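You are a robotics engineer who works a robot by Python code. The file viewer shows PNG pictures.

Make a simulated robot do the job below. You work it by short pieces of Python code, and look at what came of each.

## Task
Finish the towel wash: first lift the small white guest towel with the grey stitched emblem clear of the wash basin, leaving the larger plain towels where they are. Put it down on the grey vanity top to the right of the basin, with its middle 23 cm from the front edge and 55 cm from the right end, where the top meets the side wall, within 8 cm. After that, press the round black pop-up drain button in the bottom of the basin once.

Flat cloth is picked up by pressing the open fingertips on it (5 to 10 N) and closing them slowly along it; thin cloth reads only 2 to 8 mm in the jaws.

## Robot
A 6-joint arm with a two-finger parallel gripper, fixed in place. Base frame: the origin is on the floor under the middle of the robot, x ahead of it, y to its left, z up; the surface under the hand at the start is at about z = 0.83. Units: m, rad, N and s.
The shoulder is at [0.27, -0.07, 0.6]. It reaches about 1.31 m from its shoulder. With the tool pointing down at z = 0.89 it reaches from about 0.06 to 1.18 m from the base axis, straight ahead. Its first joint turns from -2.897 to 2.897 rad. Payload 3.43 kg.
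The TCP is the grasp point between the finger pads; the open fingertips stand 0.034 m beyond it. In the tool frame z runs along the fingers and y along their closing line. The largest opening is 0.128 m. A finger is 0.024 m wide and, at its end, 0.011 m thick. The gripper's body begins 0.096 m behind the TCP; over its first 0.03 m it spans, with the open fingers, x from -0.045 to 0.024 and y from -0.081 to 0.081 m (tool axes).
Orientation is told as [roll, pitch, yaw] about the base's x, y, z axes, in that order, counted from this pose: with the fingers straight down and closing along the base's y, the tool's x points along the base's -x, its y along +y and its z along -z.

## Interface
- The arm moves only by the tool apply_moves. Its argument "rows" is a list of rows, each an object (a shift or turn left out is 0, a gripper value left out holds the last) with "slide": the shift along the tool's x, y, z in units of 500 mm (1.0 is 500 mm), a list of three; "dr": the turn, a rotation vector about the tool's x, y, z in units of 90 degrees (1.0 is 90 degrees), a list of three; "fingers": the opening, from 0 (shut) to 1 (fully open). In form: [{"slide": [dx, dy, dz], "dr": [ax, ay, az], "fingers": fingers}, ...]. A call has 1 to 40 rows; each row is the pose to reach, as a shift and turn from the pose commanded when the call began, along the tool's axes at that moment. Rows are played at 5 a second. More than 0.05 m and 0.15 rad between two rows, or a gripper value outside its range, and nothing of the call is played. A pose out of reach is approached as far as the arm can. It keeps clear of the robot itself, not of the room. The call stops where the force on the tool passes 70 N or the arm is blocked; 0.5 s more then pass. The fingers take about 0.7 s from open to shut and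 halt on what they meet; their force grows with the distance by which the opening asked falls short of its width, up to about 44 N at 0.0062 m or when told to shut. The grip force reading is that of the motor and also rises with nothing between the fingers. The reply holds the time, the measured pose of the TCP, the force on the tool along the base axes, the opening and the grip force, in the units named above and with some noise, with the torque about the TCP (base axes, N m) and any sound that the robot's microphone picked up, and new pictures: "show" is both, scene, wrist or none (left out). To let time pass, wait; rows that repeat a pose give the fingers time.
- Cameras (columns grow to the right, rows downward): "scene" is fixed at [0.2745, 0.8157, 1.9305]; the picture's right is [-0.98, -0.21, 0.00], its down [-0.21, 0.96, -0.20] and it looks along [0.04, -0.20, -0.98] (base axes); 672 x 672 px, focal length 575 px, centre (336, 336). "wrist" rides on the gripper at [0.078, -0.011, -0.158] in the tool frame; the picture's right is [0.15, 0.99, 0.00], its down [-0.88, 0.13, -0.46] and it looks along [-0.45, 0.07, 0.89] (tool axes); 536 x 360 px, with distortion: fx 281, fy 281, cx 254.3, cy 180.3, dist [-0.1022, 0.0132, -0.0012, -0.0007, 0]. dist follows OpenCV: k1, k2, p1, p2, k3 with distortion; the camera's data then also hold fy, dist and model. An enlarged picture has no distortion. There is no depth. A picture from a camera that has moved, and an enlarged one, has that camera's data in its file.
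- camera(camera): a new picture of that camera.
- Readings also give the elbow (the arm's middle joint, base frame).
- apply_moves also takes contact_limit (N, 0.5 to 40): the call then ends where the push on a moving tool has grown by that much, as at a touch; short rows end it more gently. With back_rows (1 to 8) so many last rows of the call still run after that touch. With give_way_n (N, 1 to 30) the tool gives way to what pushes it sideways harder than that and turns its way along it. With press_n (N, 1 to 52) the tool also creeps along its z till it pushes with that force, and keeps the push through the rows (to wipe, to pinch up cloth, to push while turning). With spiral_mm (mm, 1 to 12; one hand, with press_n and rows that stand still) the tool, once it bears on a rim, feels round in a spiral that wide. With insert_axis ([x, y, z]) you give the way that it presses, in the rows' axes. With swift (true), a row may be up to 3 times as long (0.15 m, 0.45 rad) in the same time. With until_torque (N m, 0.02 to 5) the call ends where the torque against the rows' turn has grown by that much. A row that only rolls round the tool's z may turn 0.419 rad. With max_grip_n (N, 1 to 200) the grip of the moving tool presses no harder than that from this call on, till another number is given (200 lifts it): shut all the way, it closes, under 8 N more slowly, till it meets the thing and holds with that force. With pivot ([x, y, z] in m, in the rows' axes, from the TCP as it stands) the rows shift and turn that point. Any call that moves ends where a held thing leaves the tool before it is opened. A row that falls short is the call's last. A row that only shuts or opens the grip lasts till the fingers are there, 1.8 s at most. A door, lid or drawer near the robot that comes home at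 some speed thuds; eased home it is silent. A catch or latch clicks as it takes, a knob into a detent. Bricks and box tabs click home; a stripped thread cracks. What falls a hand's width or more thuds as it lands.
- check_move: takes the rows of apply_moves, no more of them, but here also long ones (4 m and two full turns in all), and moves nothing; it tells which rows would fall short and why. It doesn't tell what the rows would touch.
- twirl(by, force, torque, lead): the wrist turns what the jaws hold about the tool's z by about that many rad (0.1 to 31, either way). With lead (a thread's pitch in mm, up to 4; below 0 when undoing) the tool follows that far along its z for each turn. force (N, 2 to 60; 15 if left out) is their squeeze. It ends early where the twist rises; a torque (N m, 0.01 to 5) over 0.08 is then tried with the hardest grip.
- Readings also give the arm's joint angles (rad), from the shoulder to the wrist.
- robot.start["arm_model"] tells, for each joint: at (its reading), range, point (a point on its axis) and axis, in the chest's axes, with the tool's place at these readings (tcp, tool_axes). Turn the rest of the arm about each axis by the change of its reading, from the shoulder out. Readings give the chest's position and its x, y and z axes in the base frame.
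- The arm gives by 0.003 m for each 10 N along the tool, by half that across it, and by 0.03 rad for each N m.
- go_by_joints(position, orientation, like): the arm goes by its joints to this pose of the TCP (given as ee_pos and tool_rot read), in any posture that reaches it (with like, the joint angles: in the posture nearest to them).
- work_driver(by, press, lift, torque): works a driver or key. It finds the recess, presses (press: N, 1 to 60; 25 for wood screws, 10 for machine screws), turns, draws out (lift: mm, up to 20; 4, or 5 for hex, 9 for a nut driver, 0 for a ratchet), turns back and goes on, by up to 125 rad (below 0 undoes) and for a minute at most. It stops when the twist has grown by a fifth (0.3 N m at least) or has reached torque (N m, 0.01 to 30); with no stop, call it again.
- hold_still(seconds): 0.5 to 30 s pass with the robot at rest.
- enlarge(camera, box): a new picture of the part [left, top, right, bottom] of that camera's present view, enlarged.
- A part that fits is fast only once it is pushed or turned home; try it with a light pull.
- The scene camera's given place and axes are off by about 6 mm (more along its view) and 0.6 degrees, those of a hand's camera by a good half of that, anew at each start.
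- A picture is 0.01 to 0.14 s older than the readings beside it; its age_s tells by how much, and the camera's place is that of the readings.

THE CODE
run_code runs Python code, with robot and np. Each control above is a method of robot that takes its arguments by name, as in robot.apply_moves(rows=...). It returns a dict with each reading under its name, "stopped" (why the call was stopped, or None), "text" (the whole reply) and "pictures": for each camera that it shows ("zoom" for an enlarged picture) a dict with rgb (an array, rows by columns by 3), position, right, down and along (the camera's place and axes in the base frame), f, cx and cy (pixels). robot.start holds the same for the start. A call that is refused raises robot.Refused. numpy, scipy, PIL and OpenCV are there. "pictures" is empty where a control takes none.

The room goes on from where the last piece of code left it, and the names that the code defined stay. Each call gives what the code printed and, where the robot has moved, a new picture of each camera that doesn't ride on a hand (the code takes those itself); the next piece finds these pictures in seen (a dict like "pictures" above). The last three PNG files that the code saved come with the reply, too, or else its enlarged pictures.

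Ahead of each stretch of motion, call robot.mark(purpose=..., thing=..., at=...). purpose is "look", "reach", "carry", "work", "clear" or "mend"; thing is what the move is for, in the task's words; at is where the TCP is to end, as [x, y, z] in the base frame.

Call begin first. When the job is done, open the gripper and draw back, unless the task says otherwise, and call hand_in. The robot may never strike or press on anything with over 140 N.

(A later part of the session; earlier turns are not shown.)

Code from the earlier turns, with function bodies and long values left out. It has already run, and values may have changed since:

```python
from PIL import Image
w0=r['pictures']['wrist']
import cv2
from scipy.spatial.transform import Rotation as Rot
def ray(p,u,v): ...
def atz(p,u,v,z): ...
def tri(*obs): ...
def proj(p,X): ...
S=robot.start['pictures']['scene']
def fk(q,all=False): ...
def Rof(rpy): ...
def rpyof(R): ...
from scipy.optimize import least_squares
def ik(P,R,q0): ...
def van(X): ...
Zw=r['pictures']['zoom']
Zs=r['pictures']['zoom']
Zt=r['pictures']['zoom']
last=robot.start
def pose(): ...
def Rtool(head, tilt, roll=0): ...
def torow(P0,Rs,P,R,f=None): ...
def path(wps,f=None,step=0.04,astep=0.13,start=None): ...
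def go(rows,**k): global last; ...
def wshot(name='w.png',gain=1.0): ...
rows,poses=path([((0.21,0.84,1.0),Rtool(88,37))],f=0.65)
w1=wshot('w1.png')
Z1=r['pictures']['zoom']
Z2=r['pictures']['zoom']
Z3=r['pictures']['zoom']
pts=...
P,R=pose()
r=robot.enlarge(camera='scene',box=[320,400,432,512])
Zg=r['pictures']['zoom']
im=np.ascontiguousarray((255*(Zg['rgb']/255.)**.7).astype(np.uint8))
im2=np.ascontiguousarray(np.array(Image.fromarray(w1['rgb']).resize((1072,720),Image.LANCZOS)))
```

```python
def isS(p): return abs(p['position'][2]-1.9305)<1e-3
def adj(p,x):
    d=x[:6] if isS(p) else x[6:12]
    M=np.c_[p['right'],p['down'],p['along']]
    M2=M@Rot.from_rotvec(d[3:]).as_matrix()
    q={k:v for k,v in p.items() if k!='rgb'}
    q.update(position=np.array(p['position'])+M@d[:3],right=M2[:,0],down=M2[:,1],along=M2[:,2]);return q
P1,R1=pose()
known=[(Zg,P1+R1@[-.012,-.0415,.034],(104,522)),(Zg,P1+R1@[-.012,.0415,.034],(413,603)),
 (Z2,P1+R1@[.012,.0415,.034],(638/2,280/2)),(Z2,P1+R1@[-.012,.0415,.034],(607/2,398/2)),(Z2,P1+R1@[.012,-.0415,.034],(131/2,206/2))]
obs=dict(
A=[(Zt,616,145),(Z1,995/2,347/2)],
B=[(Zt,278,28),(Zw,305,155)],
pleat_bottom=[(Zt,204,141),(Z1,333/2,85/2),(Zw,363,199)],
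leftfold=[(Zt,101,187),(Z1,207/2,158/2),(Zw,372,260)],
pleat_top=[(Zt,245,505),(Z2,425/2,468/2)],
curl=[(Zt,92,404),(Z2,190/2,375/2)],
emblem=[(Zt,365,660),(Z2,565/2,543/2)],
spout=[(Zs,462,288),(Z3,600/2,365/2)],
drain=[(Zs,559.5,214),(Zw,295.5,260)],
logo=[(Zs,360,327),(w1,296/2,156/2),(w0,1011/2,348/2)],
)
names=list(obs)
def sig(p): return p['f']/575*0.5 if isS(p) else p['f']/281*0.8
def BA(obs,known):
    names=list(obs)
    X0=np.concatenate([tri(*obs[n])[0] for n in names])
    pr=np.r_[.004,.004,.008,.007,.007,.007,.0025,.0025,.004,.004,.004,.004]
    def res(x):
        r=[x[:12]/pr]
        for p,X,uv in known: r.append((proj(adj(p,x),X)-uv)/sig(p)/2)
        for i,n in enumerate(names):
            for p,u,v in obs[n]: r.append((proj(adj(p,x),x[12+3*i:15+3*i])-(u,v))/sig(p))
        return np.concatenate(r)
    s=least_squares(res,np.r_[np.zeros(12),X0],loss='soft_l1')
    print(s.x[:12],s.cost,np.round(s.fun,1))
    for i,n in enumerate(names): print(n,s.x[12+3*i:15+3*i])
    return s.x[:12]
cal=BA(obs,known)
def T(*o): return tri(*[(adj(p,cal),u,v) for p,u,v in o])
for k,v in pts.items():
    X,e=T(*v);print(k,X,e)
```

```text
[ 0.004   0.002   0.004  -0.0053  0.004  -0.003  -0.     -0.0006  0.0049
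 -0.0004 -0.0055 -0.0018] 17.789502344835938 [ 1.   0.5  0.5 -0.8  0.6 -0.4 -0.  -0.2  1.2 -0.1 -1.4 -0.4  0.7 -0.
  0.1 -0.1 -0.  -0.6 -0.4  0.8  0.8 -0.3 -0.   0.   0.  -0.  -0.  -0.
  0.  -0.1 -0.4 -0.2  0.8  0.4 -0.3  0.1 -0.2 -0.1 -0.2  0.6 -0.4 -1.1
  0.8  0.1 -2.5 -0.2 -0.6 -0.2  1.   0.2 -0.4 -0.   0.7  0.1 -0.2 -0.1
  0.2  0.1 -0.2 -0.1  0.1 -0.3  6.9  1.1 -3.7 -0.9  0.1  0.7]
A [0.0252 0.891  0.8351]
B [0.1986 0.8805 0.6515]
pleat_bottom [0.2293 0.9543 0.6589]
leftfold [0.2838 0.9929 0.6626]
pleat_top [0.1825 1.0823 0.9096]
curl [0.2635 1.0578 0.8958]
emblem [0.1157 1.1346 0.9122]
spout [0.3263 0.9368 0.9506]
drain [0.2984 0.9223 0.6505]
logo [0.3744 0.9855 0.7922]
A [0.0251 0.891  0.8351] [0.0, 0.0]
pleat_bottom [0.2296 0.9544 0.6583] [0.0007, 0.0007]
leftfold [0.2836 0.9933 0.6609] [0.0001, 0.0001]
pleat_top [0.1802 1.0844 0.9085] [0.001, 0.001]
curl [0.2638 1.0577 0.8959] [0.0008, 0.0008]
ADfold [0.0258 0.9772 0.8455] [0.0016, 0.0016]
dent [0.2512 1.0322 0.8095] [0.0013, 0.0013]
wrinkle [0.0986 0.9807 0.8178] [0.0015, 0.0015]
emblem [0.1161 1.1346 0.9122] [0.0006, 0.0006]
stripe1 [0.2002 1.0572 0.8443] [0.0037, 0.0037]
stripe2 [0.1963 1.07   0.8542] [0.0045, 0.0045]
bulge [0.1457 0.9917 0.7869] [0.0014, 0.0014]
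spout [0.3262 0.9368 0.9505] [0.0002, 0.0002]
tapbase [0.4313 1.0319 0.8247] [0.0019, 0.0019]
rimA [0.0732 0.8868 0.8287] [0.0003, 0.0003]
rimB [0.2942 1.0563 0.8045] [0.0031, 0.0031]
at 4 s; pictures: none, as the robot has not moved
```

```python
Sc=adj(S,cal)
c=atz(Sc,150+296/6,80/6,0.83);f3=atz(Sc,561,537.5,0.83)
eu=(f3-c)/np.linalg.norm(f3-c);ed=np.array([eu[1],-eu[0],0]);TGT=c+.55*eu+.23*ed
print(c,eu,TGT)
for uv in [(620,750),(700,772),(770,822),(820,885),(850,960),(858,1020),(540,768),(480,840),(465,930),(490,1040),(570,1145)]:
    print(uv,atz(Sc,uv[0]/2,uv[1]/2,.83))
Rg=Rtool(87,43)
tip=np.array([0.227,1.02,0.757]);G=tip-0.034*Rg[:,2];pre=G-0.07*Rg[:,2]
for P in (pre,G):
    q,e=ik(P,Rg,last['joint angles']);print(P,q,e,[van(a) for a in fk(q,True)[2][3:6]])
rows,poses=path([(pre,Rg)],f=0.56,step=0.03)
robot.mark(purpose='reach',thing='small white guest towel',at=[float(a) for a in G])
go(rows)
w2=wshot('w1.png',1.2)
```

```text
[ 0.7593 -0.0355  0.83  ] [-0.7124  0.7018  0.    ] [0.5289 0.5143 0.83  ]
(620, 750) [0.3448 0.6868 0.83  ]
(700, 772) [0.2655 0.6908 0.83  ]
(770, 822) [0.1907 0.7229 0.83  ]
(820, 885) [0.1332 0.7702 0.83  ]
(850, 960) [0.093  0.8313 0.83  ]
(858, 1020) [0.0759 0.8822 0.83  ]
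(540, 768) [0.4155 0.7202 0.83  ]
(480, 840) [0.4545 0.7986 0.83  ]
(465, 930) [0.4476 0.8819 0.83  ]
(490, 1040) [0.4008 0.9719 0.83  ]
(570, 1145) [0.3085 1.044  0.83  ]
[0.2233 0.9492 0.8331] [-1.6357  0.6033  0.      1.1202 -0.1284  0.675   0.1868] 8.336387754624054e-10 [array([ 0.5943, -0.1278,  1.0465]), array([ 0.7146, -0.0207,  1.0671]), array([0.9593, 0.1972, 1.0167])]
[0.2258 0.9968 0.7819] [-1.6295  0.7163  0.      1.0228 -0.1241  0.6588  0.18  ] 1.2863865346875033e-10 [array([ 0.6284, -0.094 ,  1.0029]), array([0.7483, 0.014 , 1.021 ]), array([0.991 , 0.2329, 0.9655])]
time_s: 6.9
ee_pos: [0.2223, 0.949, 0.8335]
tool_rot: [0.002, -0.746, 1.515]
ft_force: [-0.6, -0.1, 0.1]
ft_torque: [0.0, 0.03, 0.02]
gripper_width: 0.0711
gripper_force: 0.1
joint angles: [-1.639, 0.599, 0.0, 1.119, -0.133, 0.686, 0.192]
elbow: [0.2455, 0.2875, 1.0455]
joints allow a turn about the tool's z of: [2.793, -3.142]
chest position: [0.2703, 0.0014, 0.5987]
chest axes: [[1.0, 0.0, -0.001], [0.0, 1.0, -0.0021], [0.001, 0.0021, 1.0]]
at 7 s; pictures: scene, w1.png
```

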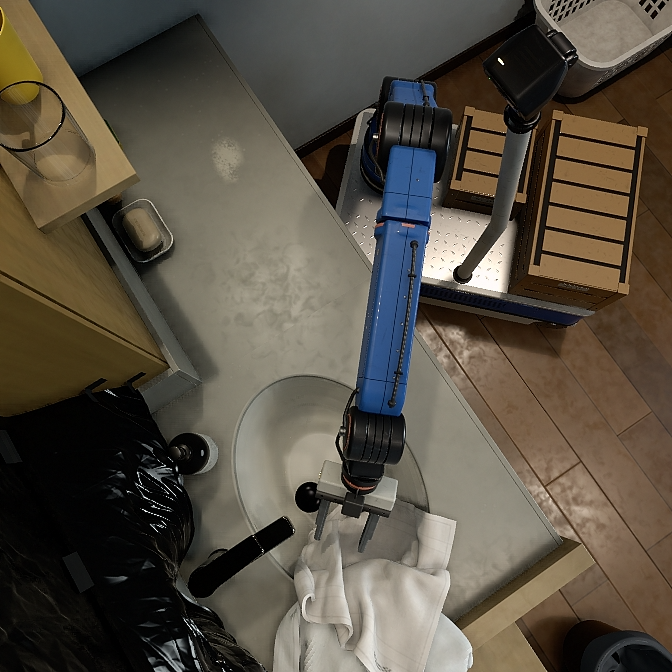

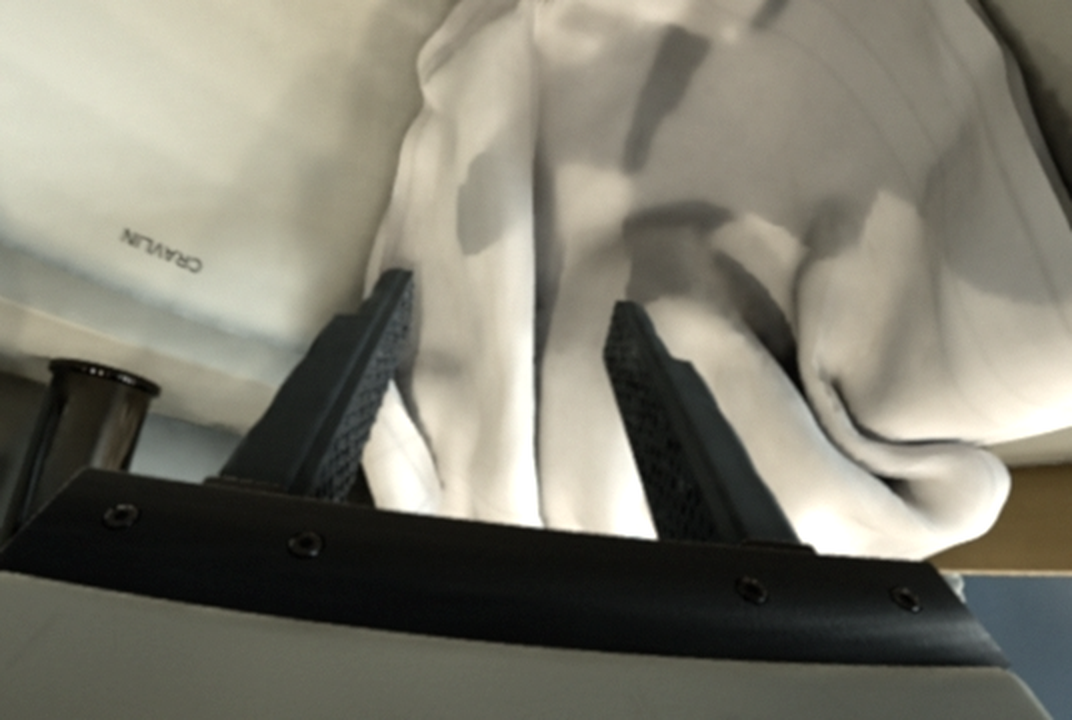

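```python
def draw(p,Xs,name,s=2,g=1.2):
    im=np.ascontiguousarray(np.array(Image.fromarray(np.clip(p['rgb']*g,0,255).astype(np.uint8)).resize((p['rgb'].shape[1]*s,p['rgb'].shape[0]*s),Image.LANCZOS)))
    pa=adj(p,cal)
    for X,col in Xs: cv2.circle(im,tuple(int(a*s) for a in proj(pa,X)),3,col,-1)
    Image.fromarray(im).save(name)
Xs=[]
for d,col in ((-.07,(0,0,255)),(-.03,(0,255,0)),(0,(255,0,0)),(.025,(255,0,255))):
  for sx in(-1,1):
    for sy in (-1,1):
        Xs.append((G+Rg@np.array([sx*.012,sy*.0356,.034+d]),col))
draw(w2,Xs,'z0.png');draw(Zt,Xs,'z1.png',1,1.4);draw(Zw,Xs,'z2.png',2,1.5)
print(T((w2,420/2,65/2),(Z1,207/2,158/2),(Zt,101,187)))
print(T((w2,440/2,380/2),(Z1,232/2,485/2),(Zt,135,318)))
print(T((w2,161/2,250/2),(Zs,360,327),(w1,296/2,156/2)))
# pleat edge: scene edge points against the edge line in the first wrist picture
for uv in [(209,200),(213,240),(216,280),(219,320)]:
    print(uv,[(z,proj(adj(Zw,cal),atz(adj(Zt,cal),*uv,z)).round(),(2*proj(adj(w2,cal),atz(adj(Zt,cal),*uv,z))).round()) for z in (.68,.72,.76,.8,.84)])
```

```text
(array([0.2833, 0.9923, 0.6657]), [0.0018, 0.0021, 0.0004])
(array([0.2516, 1.0297, 0.8154]), [0.0026, 0.0033, 0.0022])
(array([0.3762, 0.9897, 0.7874]), [0.0024, 0.0061, 0.0037])
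(209, 200) [(0.68, array([412., 196.]), array([547.,  83.])), (0.72, array([443., 202.]), array([538., 139.])), (0.76, array([478., 209.]), array([527., 206.])), (0.8, array([520., 217.]), array([514., 288.])), (0.84, array([569., 227.]), array([498., 389.]))]
(213, 240) [(0.68, array([437., 192.]), array([556., 117.])), (0.72, array([468., 198.]), array([548., 171.])), (0.76, array([505., 205.]), array([539., 236.])), (0.8, array([548., 213.]), array([527., 313.])), (0.84, array([598., 222.]), array([514., 406.]))]
(216, 280) [(0.68, array([461., 188.]), array([563., 148.])), (0.72, array([493., 194.]), array([556., 200.])), (0.76, array([531., 201.]), array([548., 261.])), (0.8, array([575., 209.]), array([537., 334.])), (0.84, array([628., 218.]), array([525., 421.]))]
(219, 320) [(0.68, array([485., 185.]), array([569., 174.])), (0.72, array([519., 191.]), array([563., 224.])), (0.76, array([558., 197.]), array([555., 283.])), (0.8, array([603., 205.]), array([546., 352.])), (0.84, array([657., 214.]), array([535., 433.]))]
at 7 s; pictures: z0.png, z1.png, z2.png
```

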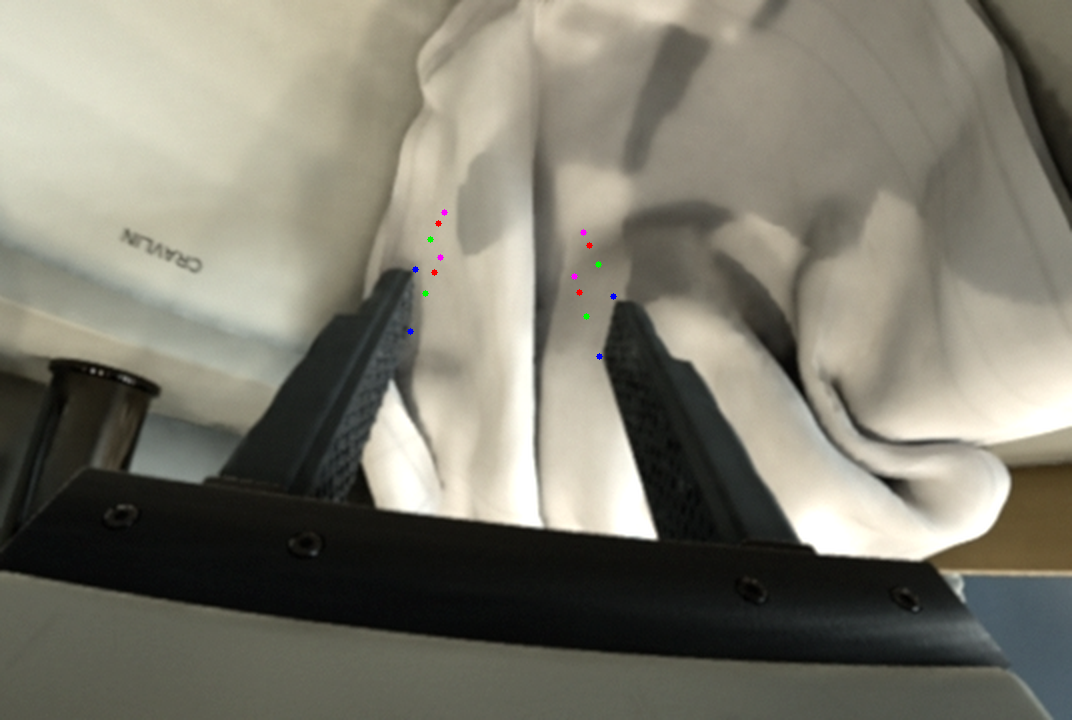

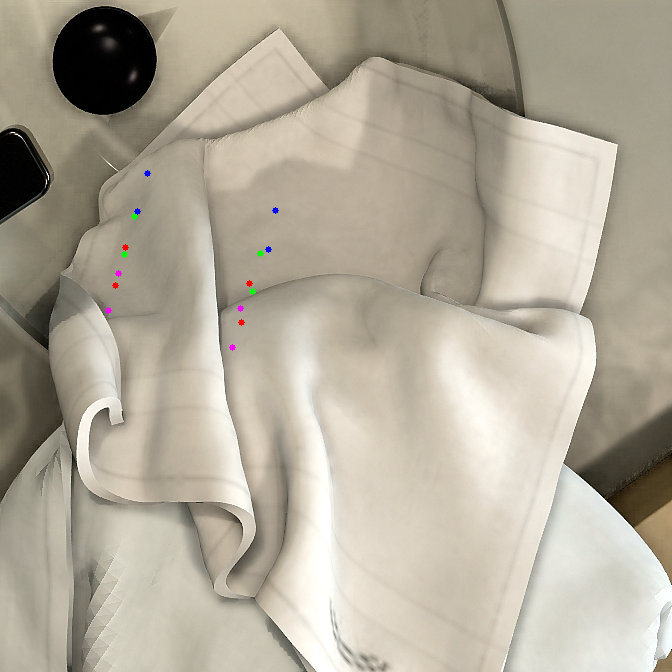

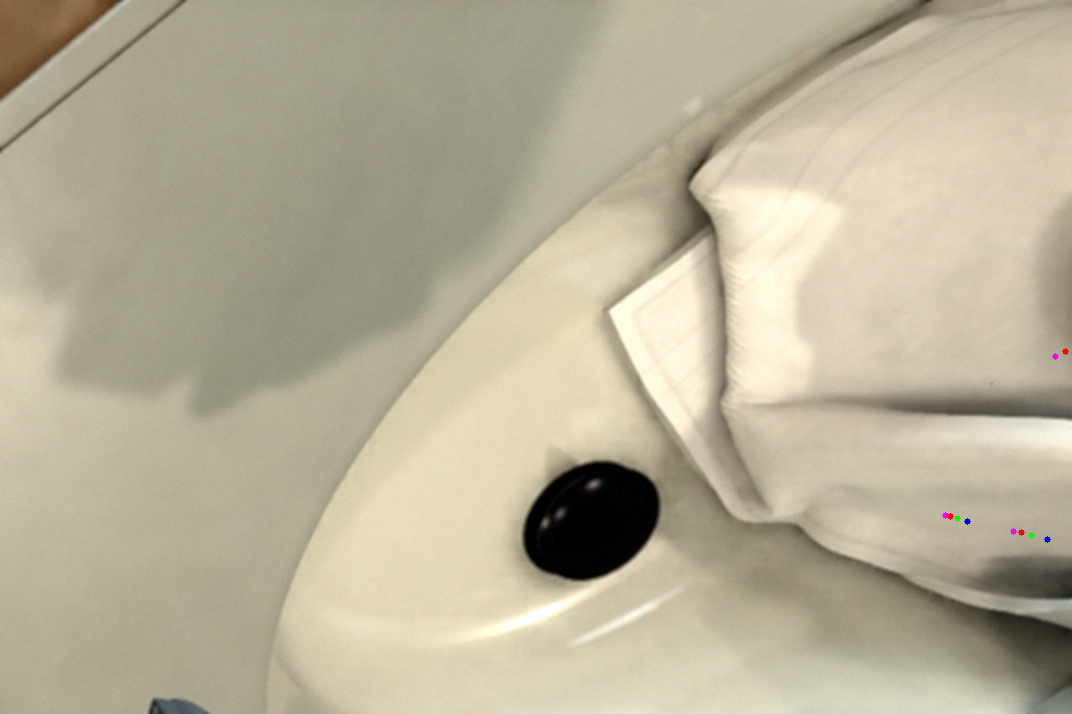

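```python
tip=np.array([0.225,1.017,0.747]);G=tip-0.034*Rg[:,2]
rows,poses=path([(G,Rg)],step=0.008)
robot.mark(purpose='reach',thing='small white guest towel',at=[float(a) for a in G])
go(rows,contact_limit=6)
w3=wshot('w1.png',1.1)
```

```text
time_s: 10.6
ee_pos: [0.2255, 0.9924, 0.7717]
tool_rot: [-0.001, -0.744, 1.516]
ft_force: [-0.3, 0.5, 0.4]
ft_torque: [0.0, 0.02, 0.0]
gripper_width: 0.0711
gripper_force: 0.1
joint angles: [-1.632, 0.703, 0.0, 1.058, -0.133, 0.641, 0.19]
elbow: [0.2448, 0.3346, 1.0105]
joints allow a turn about the tool's z of: [2.793, -3.142]
chest position: [0.2703, 0.0015, 0.5987]
chest axes: [[1.0, 0.0, -0.001], [0.0, 1.0, -0.0024], [0.001, 0.0024, 1.0]]
at 11 s; pictures: scene, w1.png
```

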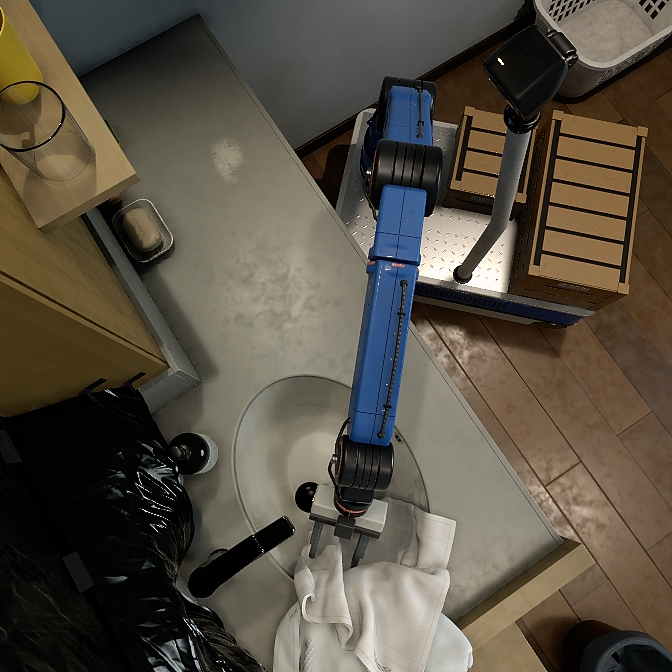

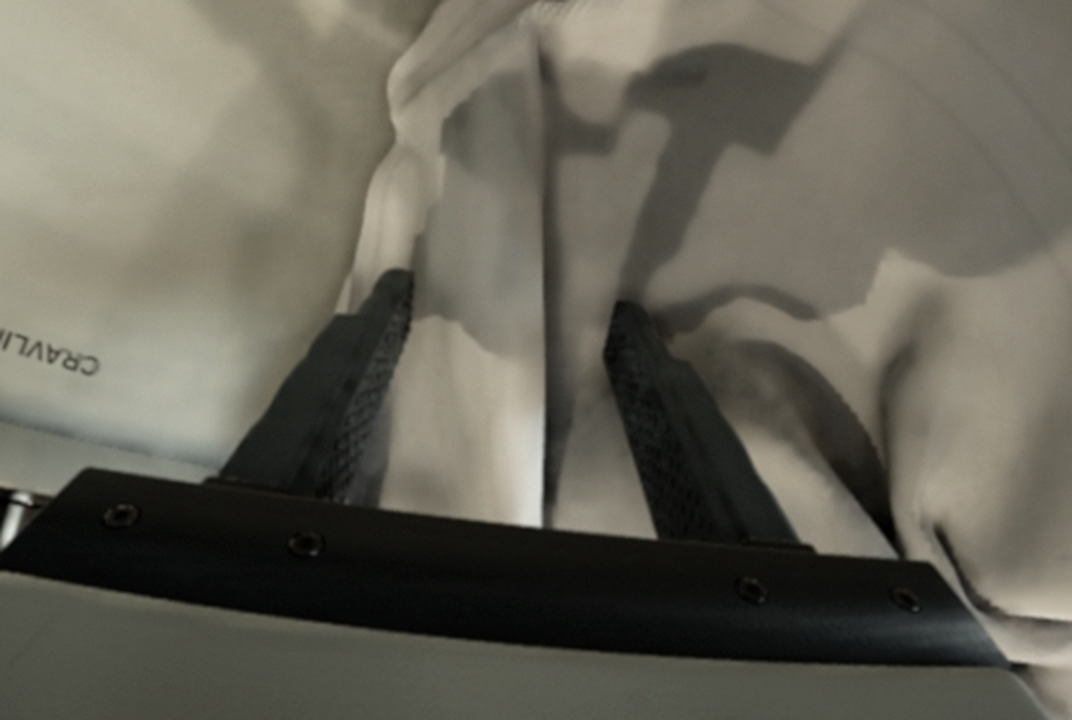

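```python
rows=[{'slide':[0,0,min(i+1,3)*0.002/0.5],'fingers':float(f)} for i,f in enumerate(np.linspace(0.52,0,10))]
robot.mark(purpose='reach',thing='small white guest towel',at=[float(a) for a in G+0.006*Rg[:,2]])
go(rows)
w4=wshot('w1.png',1.2)
r=robot.enlarge(camera='scene',box=[280,480,472,672]);Image.fromarray(np.clip(r['pictures']['zoom']['rgb']*1.4,0,255).astype(np.uint8)).save('z2.png')
```

```text
time_s: 18.6
ee_pos: [0.2257, 0.9964, 0.7673]
tool_rot: [-0.007, -0.749, 1.52]
ft_force: [-0.1, -1.3, -0.2]
mean force: [0.04, -0.02, 0.1]
ft_torque: [-0.01, 0.03, 0.06]
gripper_width: 0.0074
gripper_force: 6.6
joint angles: [-1.632, 0.712, 0.0, 1.051, -0.141, 0.635, 0.194]
elbow: [0.2458, 0.3392, 1.0041]
joints allow a turn about the tool's z of: [2.793, -3.142]
chest position: [0.2703, 0.0015, 0.5987]
chest axes: [[1.0, 0.0, -0.001], [0.0, 1.0, -0.0024], [0.001, 0.0024, 1.0]]
at 19 s; pictures: scene, w1.png, z2.png
```

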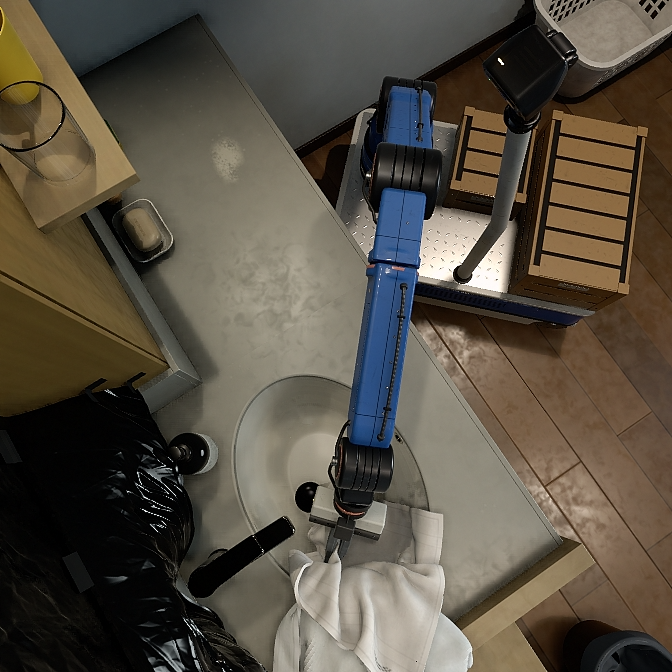

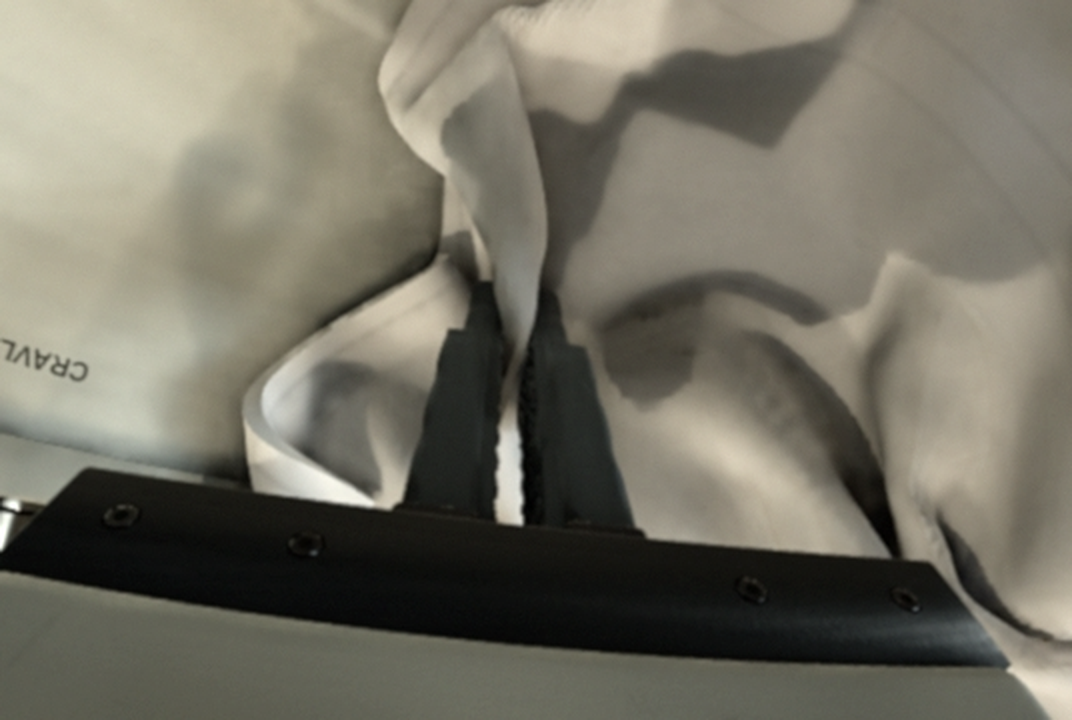

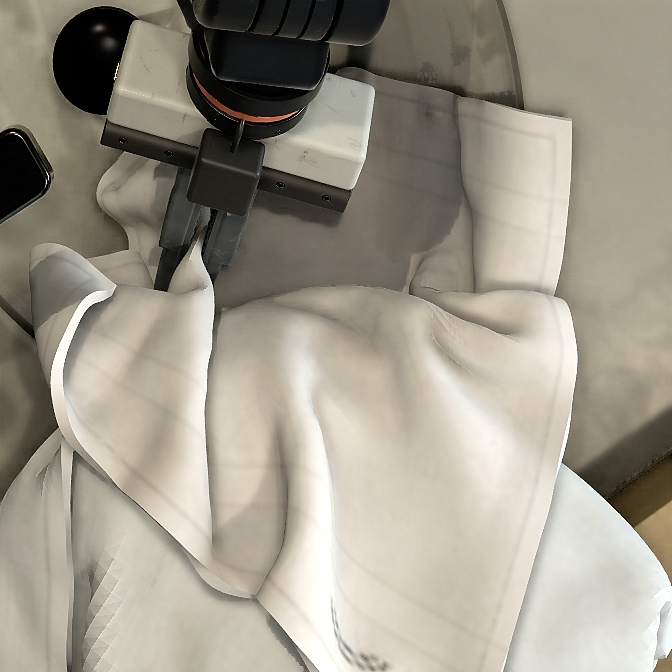

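```python
rows,poses=path([((0.195,0.945,0.87),Rg),((0.18,0.89,1.07),Rg)],step=0.025)
for r_ in rows: r_['fingers']=0.0
ck=robot.check_move(rows=rows)['text'];print(len(rows),ck)
if 'every row is in reach' in ck:
    robot.mark(purpose='carry',thing='small white guest towel',at=[0.18,0.89,1.07])
    go(rows)
    w5=wshot('w1.png',1.1)
```

```text
17 every row is in reach
time_s: 22.5
ee_pos: [0.1814, 0.887, 1.0693]
tool_rot: [0.005, -0.746, 1.513]
ft_force: [0.0, 0.2, -1.5]
ft_torque: [-0.06, 0.01, -0.01]
gripper_width: 0.0074
gripper_force: 6.6
joint angles: [-1.695, 0.56, 0.0, 0.691, -0.131, 1.152, 0.185]
elbow: [0.2277, 0.2703, 1.0605]
joints allow a turn about the tool's z of: [2.793, -3.142]
chest position: [0.2703, 0.0013, 0.5987]
chest axes: [[1.0, 0.0, -0.001], [0.0, 1.0, -0.002], [0.001, 0.002, 1.0]]
at 23 s; pictures: scene, w1.png
```

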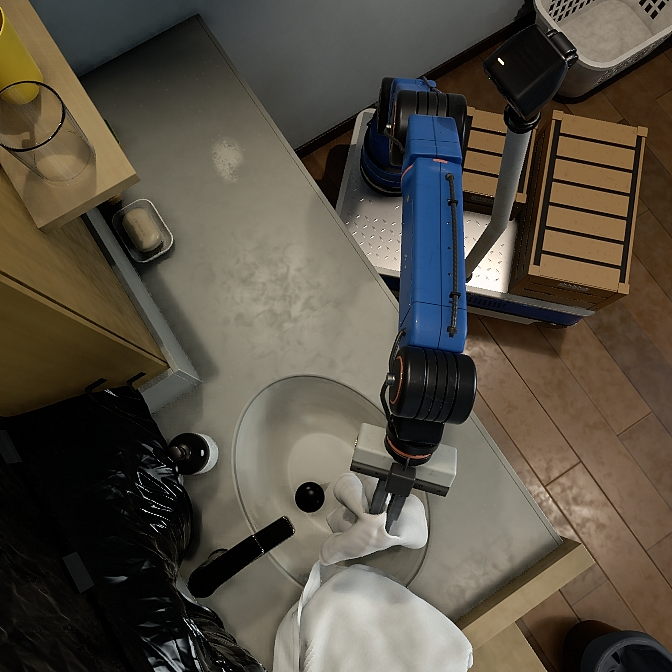

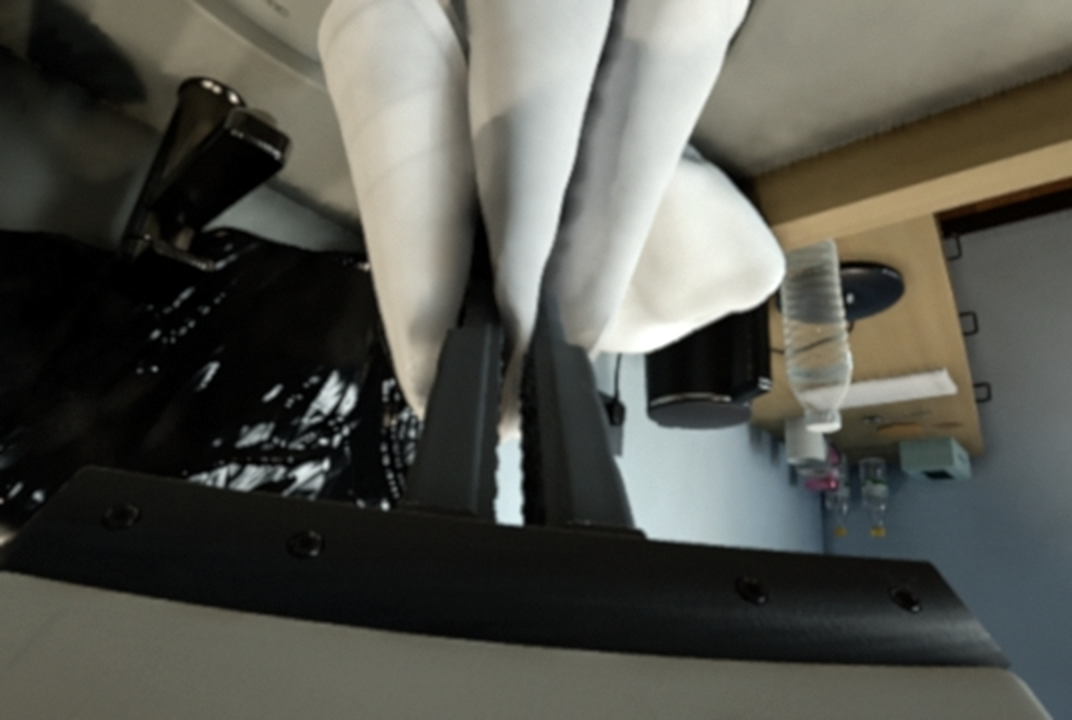

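```python
r=robot.enlarge(camera='scene',box=[270,440,470,640]);Zh=r['pictures']['zoom'];Image.fromarray(np.clip(Zh['rgb']*1.4,0,255).astype(np.uint8)).save('z2.png')
r=robot.enlarge(camera='scene',box=[0,100,300,400]);Zk=r['pictures']['zoom'];Image.fromarray((255*(Zk['rgb']/255.)**.7).astype(np.uint8)).save('z1.png')
for z in (1.1,1.2,1.3,1.4,1.5):
    print('shelf',z,van(atz(Sc,140,178,z)),van(atz(Sc,40,229,z)))
for n,(u,v) in dict(ledge=(400,765),soap=(345,480),soap2=(285,525),soap3=(300,400),disp=(437,905)).items():
    print(n,van(atz(Sc,u/2,v/2,0.84)))
print(van(pose()[0]))
```

```text
shelf 1.1 [0.4361 0.2896 1.1   ] [0.427  0.4576 1.1   ]
shelf 1.2 [0.4978 0.2864 1.2   ] [0.4898 0.4341 1.2   ]
shelf 1.3 [0.5595 0.2832 1.3   ] [0.5526 0.4106 1.3   ]
shelf 1.4 [0.6212 0.2801 1.4   ] [0.6154 0.3871 1.4   ]
shelf 1.5 [0.6829 0.2769 1.5   ] [0.6782 0.3636 1.5   ]
ledge [0.7024 0.4064 0.84  ]
soap [0.427  0.3085 0.84  ]
soap2 [0.4356 0.3815 0.84  ]
soap3 [0.3284 0.3043 0.84  ]
disp [0.8332 0.4433 0.84  ]
[1.0591 0.2516 1.0693]
at 25 s; pictures: z2.png, z1.png
```

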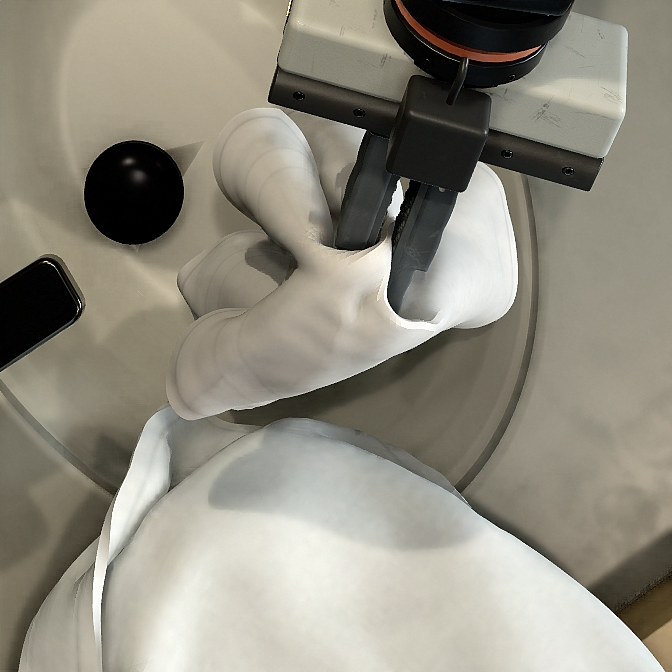

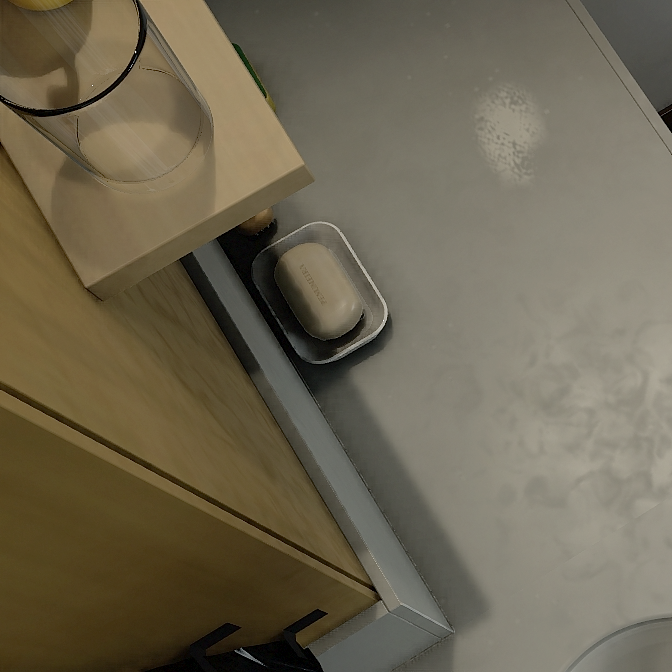

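```python
ed=np.array([eu[1],-eu[0],0])
def V(u,d,z): X=c+u*eu+d*ed;X[2]=z;return X
wps=[(V(.96,.195,1.21),Rtool(87,44)),(V(.82,.19,1.27),Rtool(85,43)),(V(.70,.195,1.25),Rtool(83,42)),(V(.60,.20,1.15),Rtool(81,41))]
rows,poses=path(wps,step=0.028)
for r_ in rows: r_['fingers']=0.0
q=last['joint angles']
for P,R in poses[::3]:
    q,e=ik(P,R,q);print(van(P),q,round(e,4),van(fk(q,True)[2][5]))
ck=robot.check_move(rows=rows)['text'];print(len(rows),ck)
if 'every row is in reach' in ck:
    robot.mark(purpose='carry',thing='small white guest towel',at=[float(a) for a in wps[-1][0]])
    go(rows)
    w6=wshot('w1.png',1.1)
    r=robot.enlarge(camera='scene',box=[140,160,400,420]);Zh=r['pictures']['zoom'];Image.fromarray(np.clip(Zh['rgb']*1.3,0,255).astype(np.uint8)).save('z2.png')
```

```text
[1.056  0.2485 1.0767] [-1.6937  0.5579  0.      0.6873 -0.1284  1.16    0.1848] 0.0 [0.9426 0.1212 1.2609]
[1.025  0.2256 1.1353] [-1.6924  0.5216  0.      0.6202 -0.1245  1.2548  0.1689] 0.0 [0.9108 0.0972 1.3182]
[0.9784 0.2027 1.1935] [-1.6773  0.4643  0.      0.5836 -0.1128  1.337   0.1423] 0.0 [0.8631 0.0728 1.3747]
[0.92   0.1878 1.2372] [-1.6408  0.3948  0.      0.5899 -0.0939  1.4     0.1135] 0.0 [0.8066 0.0568 1.4188]
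[0.8413 0.1895 1.268 ] [-1.555   0.312   0.      0.6394 -0.046   1.4384  0.055 ] 0.0 [0.7313 0.0578 1.4512]
[0.7611 0.1918 1.2645] [-1.4511  0.1855  0.      0.8314  0.0107  1.3825 -0.0132] 0.0 [0.6552 0.0593 1.4495]
[0.6869 0.1956 1.2447] [-1.3372  0.0817  0.      1.011   0.0738  1.3213 -0.098 ] 0.0 [0.5853 0.0624 1.4316]
[0.6279 0.1985 1.1928] [-1.2359 -0.0152  0.      1.2398  0.133   1.2076 -0.1898] 0.0 [0.53   0.0648 1.3813]
[0.6  0.2  1.15] [-1.1853 -0.0622  0.      1.3816  0.1652  1.1249 -0.2451] 0.0 [0.5042 0.0661 1.3395]
25 every row is in reach
time_s: 33.4
ee_pos: [0.4774, 0.5299, 1.1486]
tool_rot: [-0.001, -0.718, 1.418]
ft_force: [0.3, 0.2, -1.3]
ft_torque: [-0.01, 0.02, 0.07]
gripper_width: 0.0074
gripper_force: 7.1
joint angles: [-1.178, -0.059, 0.0, 1.377, 0.173, 1.124, -0.258]
elbow: [0.2758, -0.0587, 1.1752]
joints allow a turn about the tool's z of: [3.142, -2.618]
chest position: [0.2712, 0.0014, 0.5987]
chest axes: [[1.0, 0.0, -0.0013], [0.0, 1.0, -0.0003], [0.0013, 0.0003, 1.0]]
at 34 s; pictures: scene, w1.png, z2.png
```

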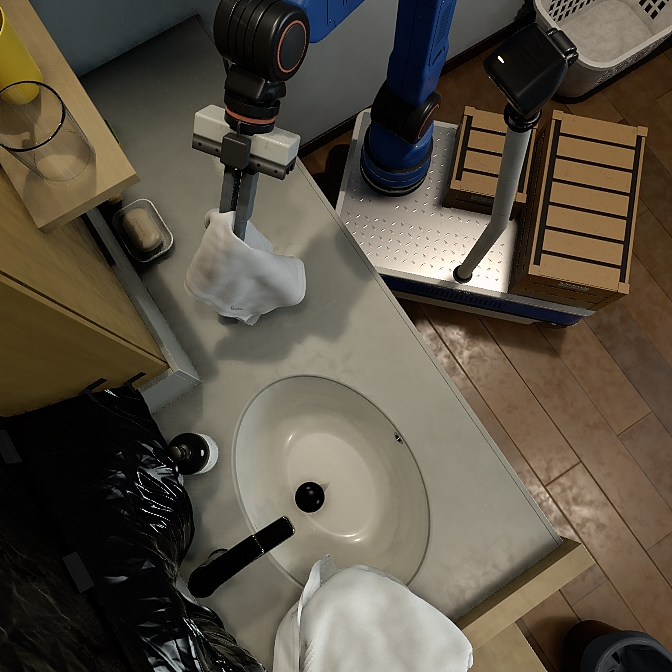

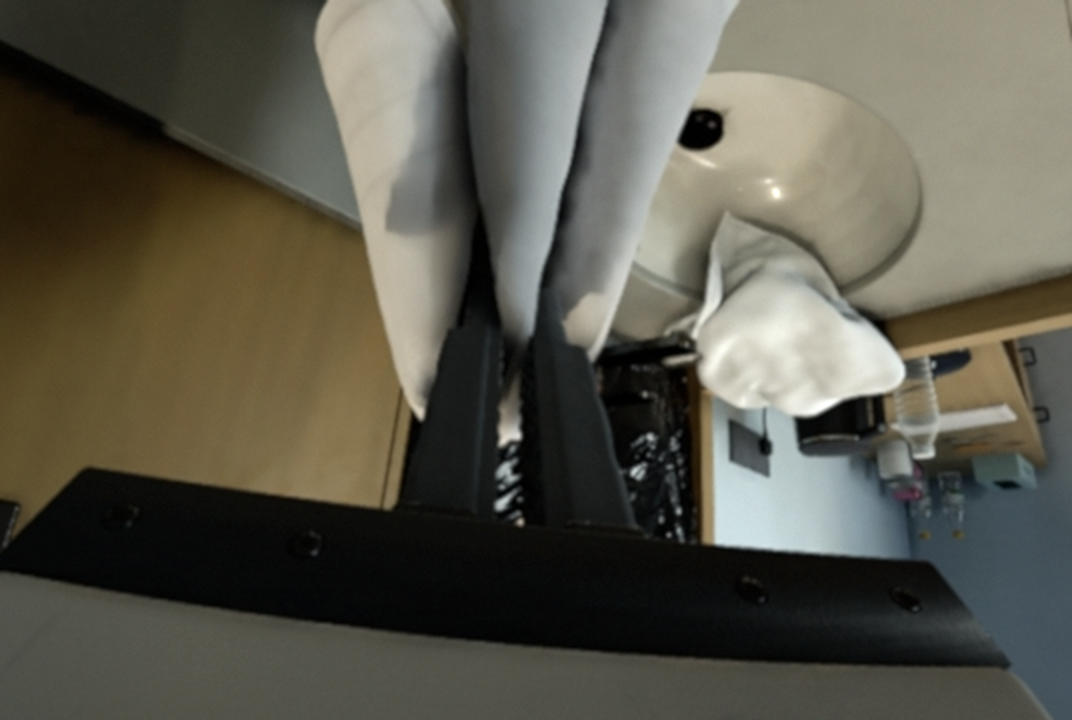

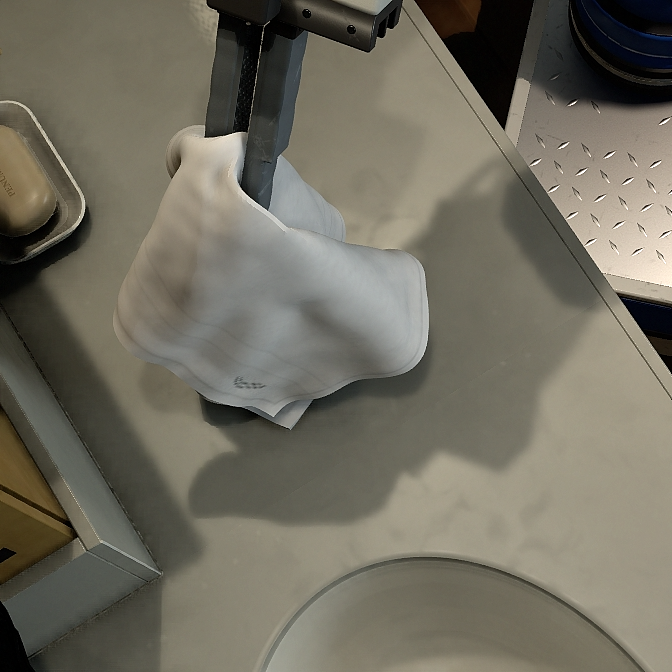

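```python
Za=adj(Zh,cal)
for n,uv,z in [('corner',(291,429),.835),('corner2',(275,415),.84),('left',(200,395),.84),('right',(425,345),.86),('right2',(420,260),.87),('back',(345,225),.88),('leftlobe',(115,330),.93),('backlobe',(175,140),.94)]:
    print(n,van(atz(Za,*uv,z)))
print(proj(Za,TGT))
```

```text
corner [0.6616 0.2659 0.835 ]
corner2 [0.6472 0.2704 0.84  ]
left [0.6036 0.3096 0.84  ]
right [0.6676 0.1493 0.86  ]
right2 [0.6129 0.1185 0.87  ]
back [0.5631 0.152  0.88  ]
leftlobe [0.56   0.3316 0.93  ]
backlobe [0.4663 0.2258 0.94  ]
[256.3104 286.4915]
at 34 s; pictures: none, as the robot has not moved
```

```python
wps=[(V(.52,.20,1.025),Rtool(81,39)),(V(.445,.195,0.89),Rtool(81,36))]
rows,poses=path(wps,step=0.02)
for r_ in rows: r_['fingers']=0.0
q=last['joint angles']
for P,R in poses[::4]+poses[-1:]:
    q,e=ik(P,R,q);print(van(P),q,round(e,4),van(fk(q,True)[2][3]))
ck=robot.check_move(rows=rows)['text'];print(len(rows),ck)
if 'every row is in reach' in ck:
    robot.mark(purpose='carry',thing='small white guest towel',at=[float(a) for a in wps[-1][0]])
    go(rows)
    w7=wshot('w1.png',1.1)
    r=robot.enlarge(camera='scene',box=[110,130,370,390]);Zh=r['pictures']['zoom']
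    draw(Zh,[(TGT,(255,0,0))]+[(TGT+.08*np.array([np.cos(a),np.sin(a),0]),(0,255,0)) for a in np.linspace(0,6.28,16)],'z2.png',1,1.3)
```

```text
[0.5947 0.2047 1.1442] [-1.1701 -0.0618  0.      1.394   0.1792  1.1142 -0.2677] 0.0 [ 0.3277 -0.3596  1.1747]
[0.5607 0.2026 1.0916] [-1.1052 -0.1051  0.      1.5433  0.2301  1.0383 -0.3587] 0.0 [ 0.3194 -0.383   1.1746]
[0.5225 0.2002 1.0292] [-1.0295 -0.1383  0.      1.6978  0.293   0.9575 -0.4758] 0.0 [ 0.3161 -0.4019  1.1738]
[0.486  0.1978 0.9659] [-0.9554 -0.1519  0.      1.832   0.356   0.8875 -0.6025] 0.0 [ 0.3173 -0.41    1.1733]
[0.4523 0.1955 0.9039] [-0.8862 -0.148   0.      1.9481  0.4193  0.8209 -0.7335] 0.0 [ 0.3204 -0.4082  1.1734]
[0.445 0.195 0.89 ] [-0.8712 -0.1448  0.      1.9723  0.4339  0.806  -0.7638] 0.0 [ 0.3212 -0.4064  1.1735]
19 every row is in reach
time_s: 40.4
ee_pos: [0.5755, 0.4202, 0.8871]
tool_rot: [0.006, -0.631, 1.408]
ft_force: [-0.4, -0.1, 0.6]
ft_torque: [0.01, 0.08, 0.0]
gripper_width: 0.0074
gripper_force: 6.8
joint angles: [-0.883, -0.147, 0.0, 1.974, 0.431, 0.798, -0.75]
elbow: [0.2442, -0.0987, 1.172]
joints allow a turn about the tool's z of: [3.665, -2.269]
chest position: [0.2712, 0.0012, 0.5987]
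chest axes: [[1.0, 0.0, -0.0013], [0.0, 1.0, 0.0001], [0.0013, -0.0001, 1.0]]
at 40 s; pictures: scene, w1.png, z2.png
```

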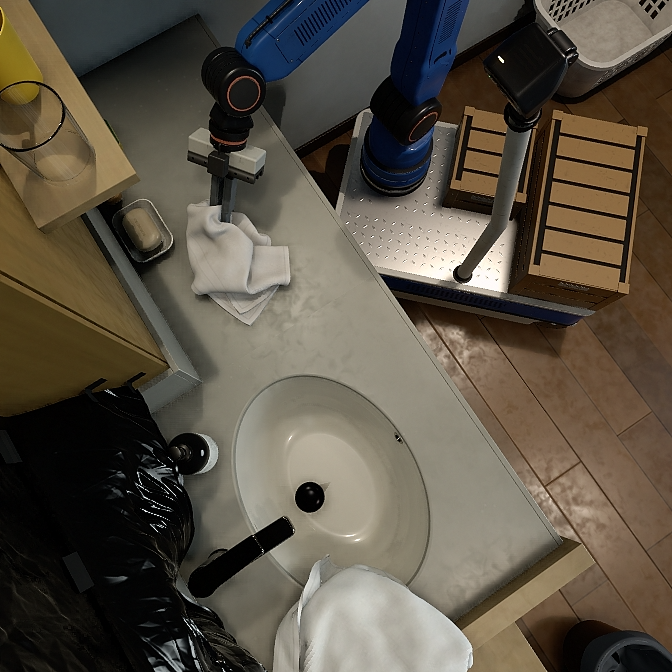

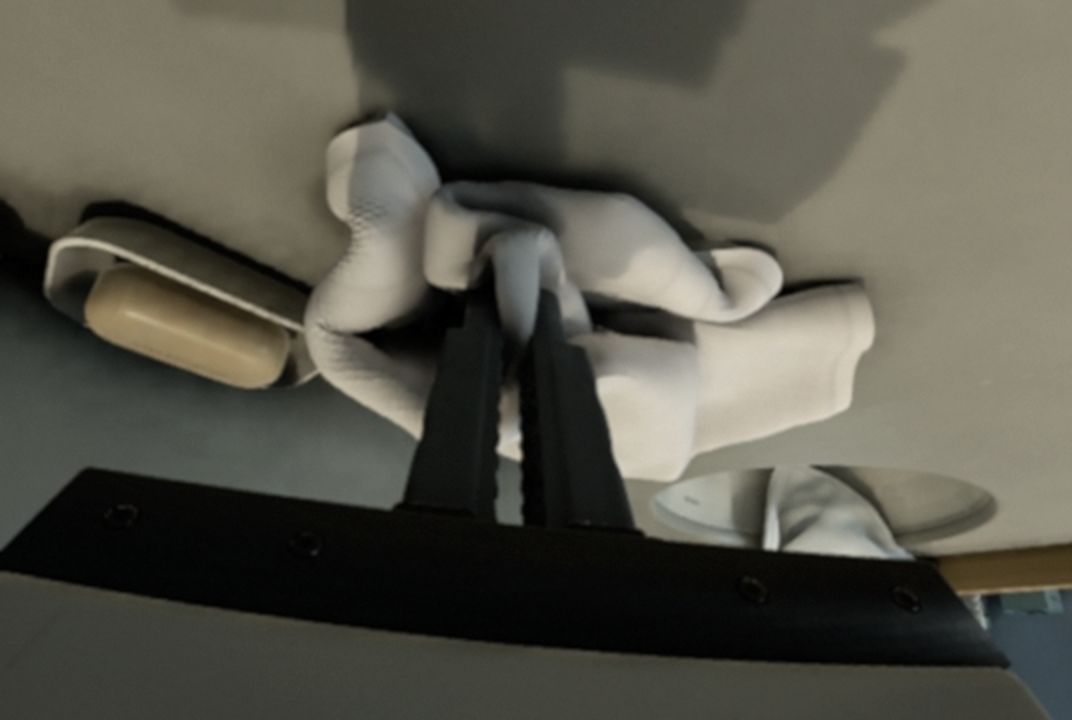

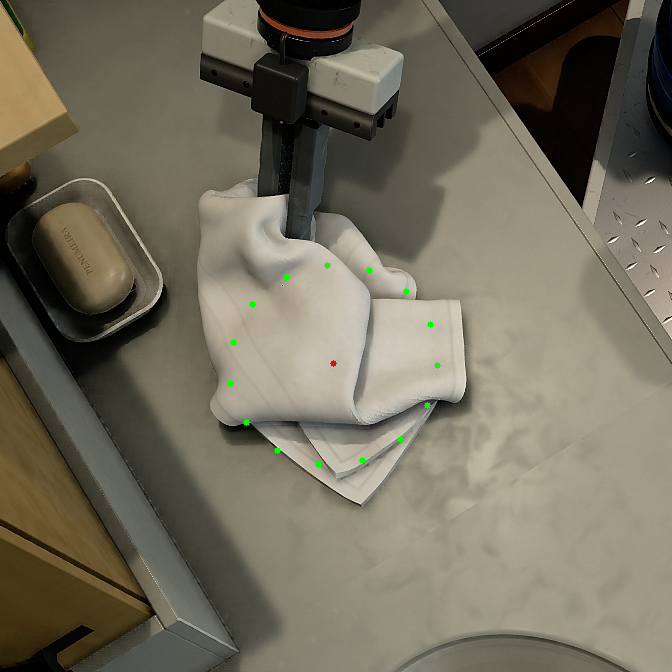

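```python
P,R=pose()
wps=[(P-0.05*R[:,2]+[0,0,.005],R),(V(.45,.165,1.01),Rtool(83,33))]
rows,poses=path(wps,step=0.025)
for r_ in rows: r_['fingers']=0.35
rows=[{'fingers':0.35}]+rows
robot.mark(purpose='clear',thing='small white guest towel',at=[float(a) for a in wps[-1][0]])
go(rows)
w8=wshot('w1.png',1.1)
r=robot.enlarge(camera='scene',box=[110,130,370,390]);Zh=r['pictures']['zoom']
draw(Zh,[(TGT,(255,0,0))]+[(TGT+.08*np.array([np.cos(a),np.sin(a),0]),(0,255,0)) for a in np.linspace(0,6.28,16)],'z2.png',1,1.3)
r=robot.enlarge(camera='scene',box=[254,441,366,553]);Zd0=r['pictures']['zoom'];Image.fromarray((255*(Zd0['rgb']/255.)**.6).astype(np.uint8)).save('z1.png')
print(T((Zs,559.5,214),(Zw,295.5,260),(w6,701/2,129/2)))
```

```text
time_s: 43.3
ee_pos: [0.5554, 0.3948, 1.0125]
tool_rot: [-0.006, -0.58, 1.455]
ft_force: [-0.3, 1.5, 0.4]
ft_torque: [0.0, 0.01, -0.02]
gripper_width: 0.0445
gripper_force: 0.2
joint angles: [-0.892, -0.187, 0.0, 1.742, 0.326, 1.101, -0.637]
elbow: [0.2304, -0.1187, 1.1716]
joints allow a turn about the tool's z of: [3.665, -2.269]
chest position: [0.2711, 0.0011, 0.5988]
chest axes: [[1.0, 0.0, -0.0012], [0.0, 1.0, 0.0002], [0.0012, -0.0002, 1.0]]
(array([0.2982, 0.9222, 0.65  ]), [0.0002, 0.0009, 0.0009])
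at 43 s; pictures: scene, w1.png, z2.png, z1.png
```

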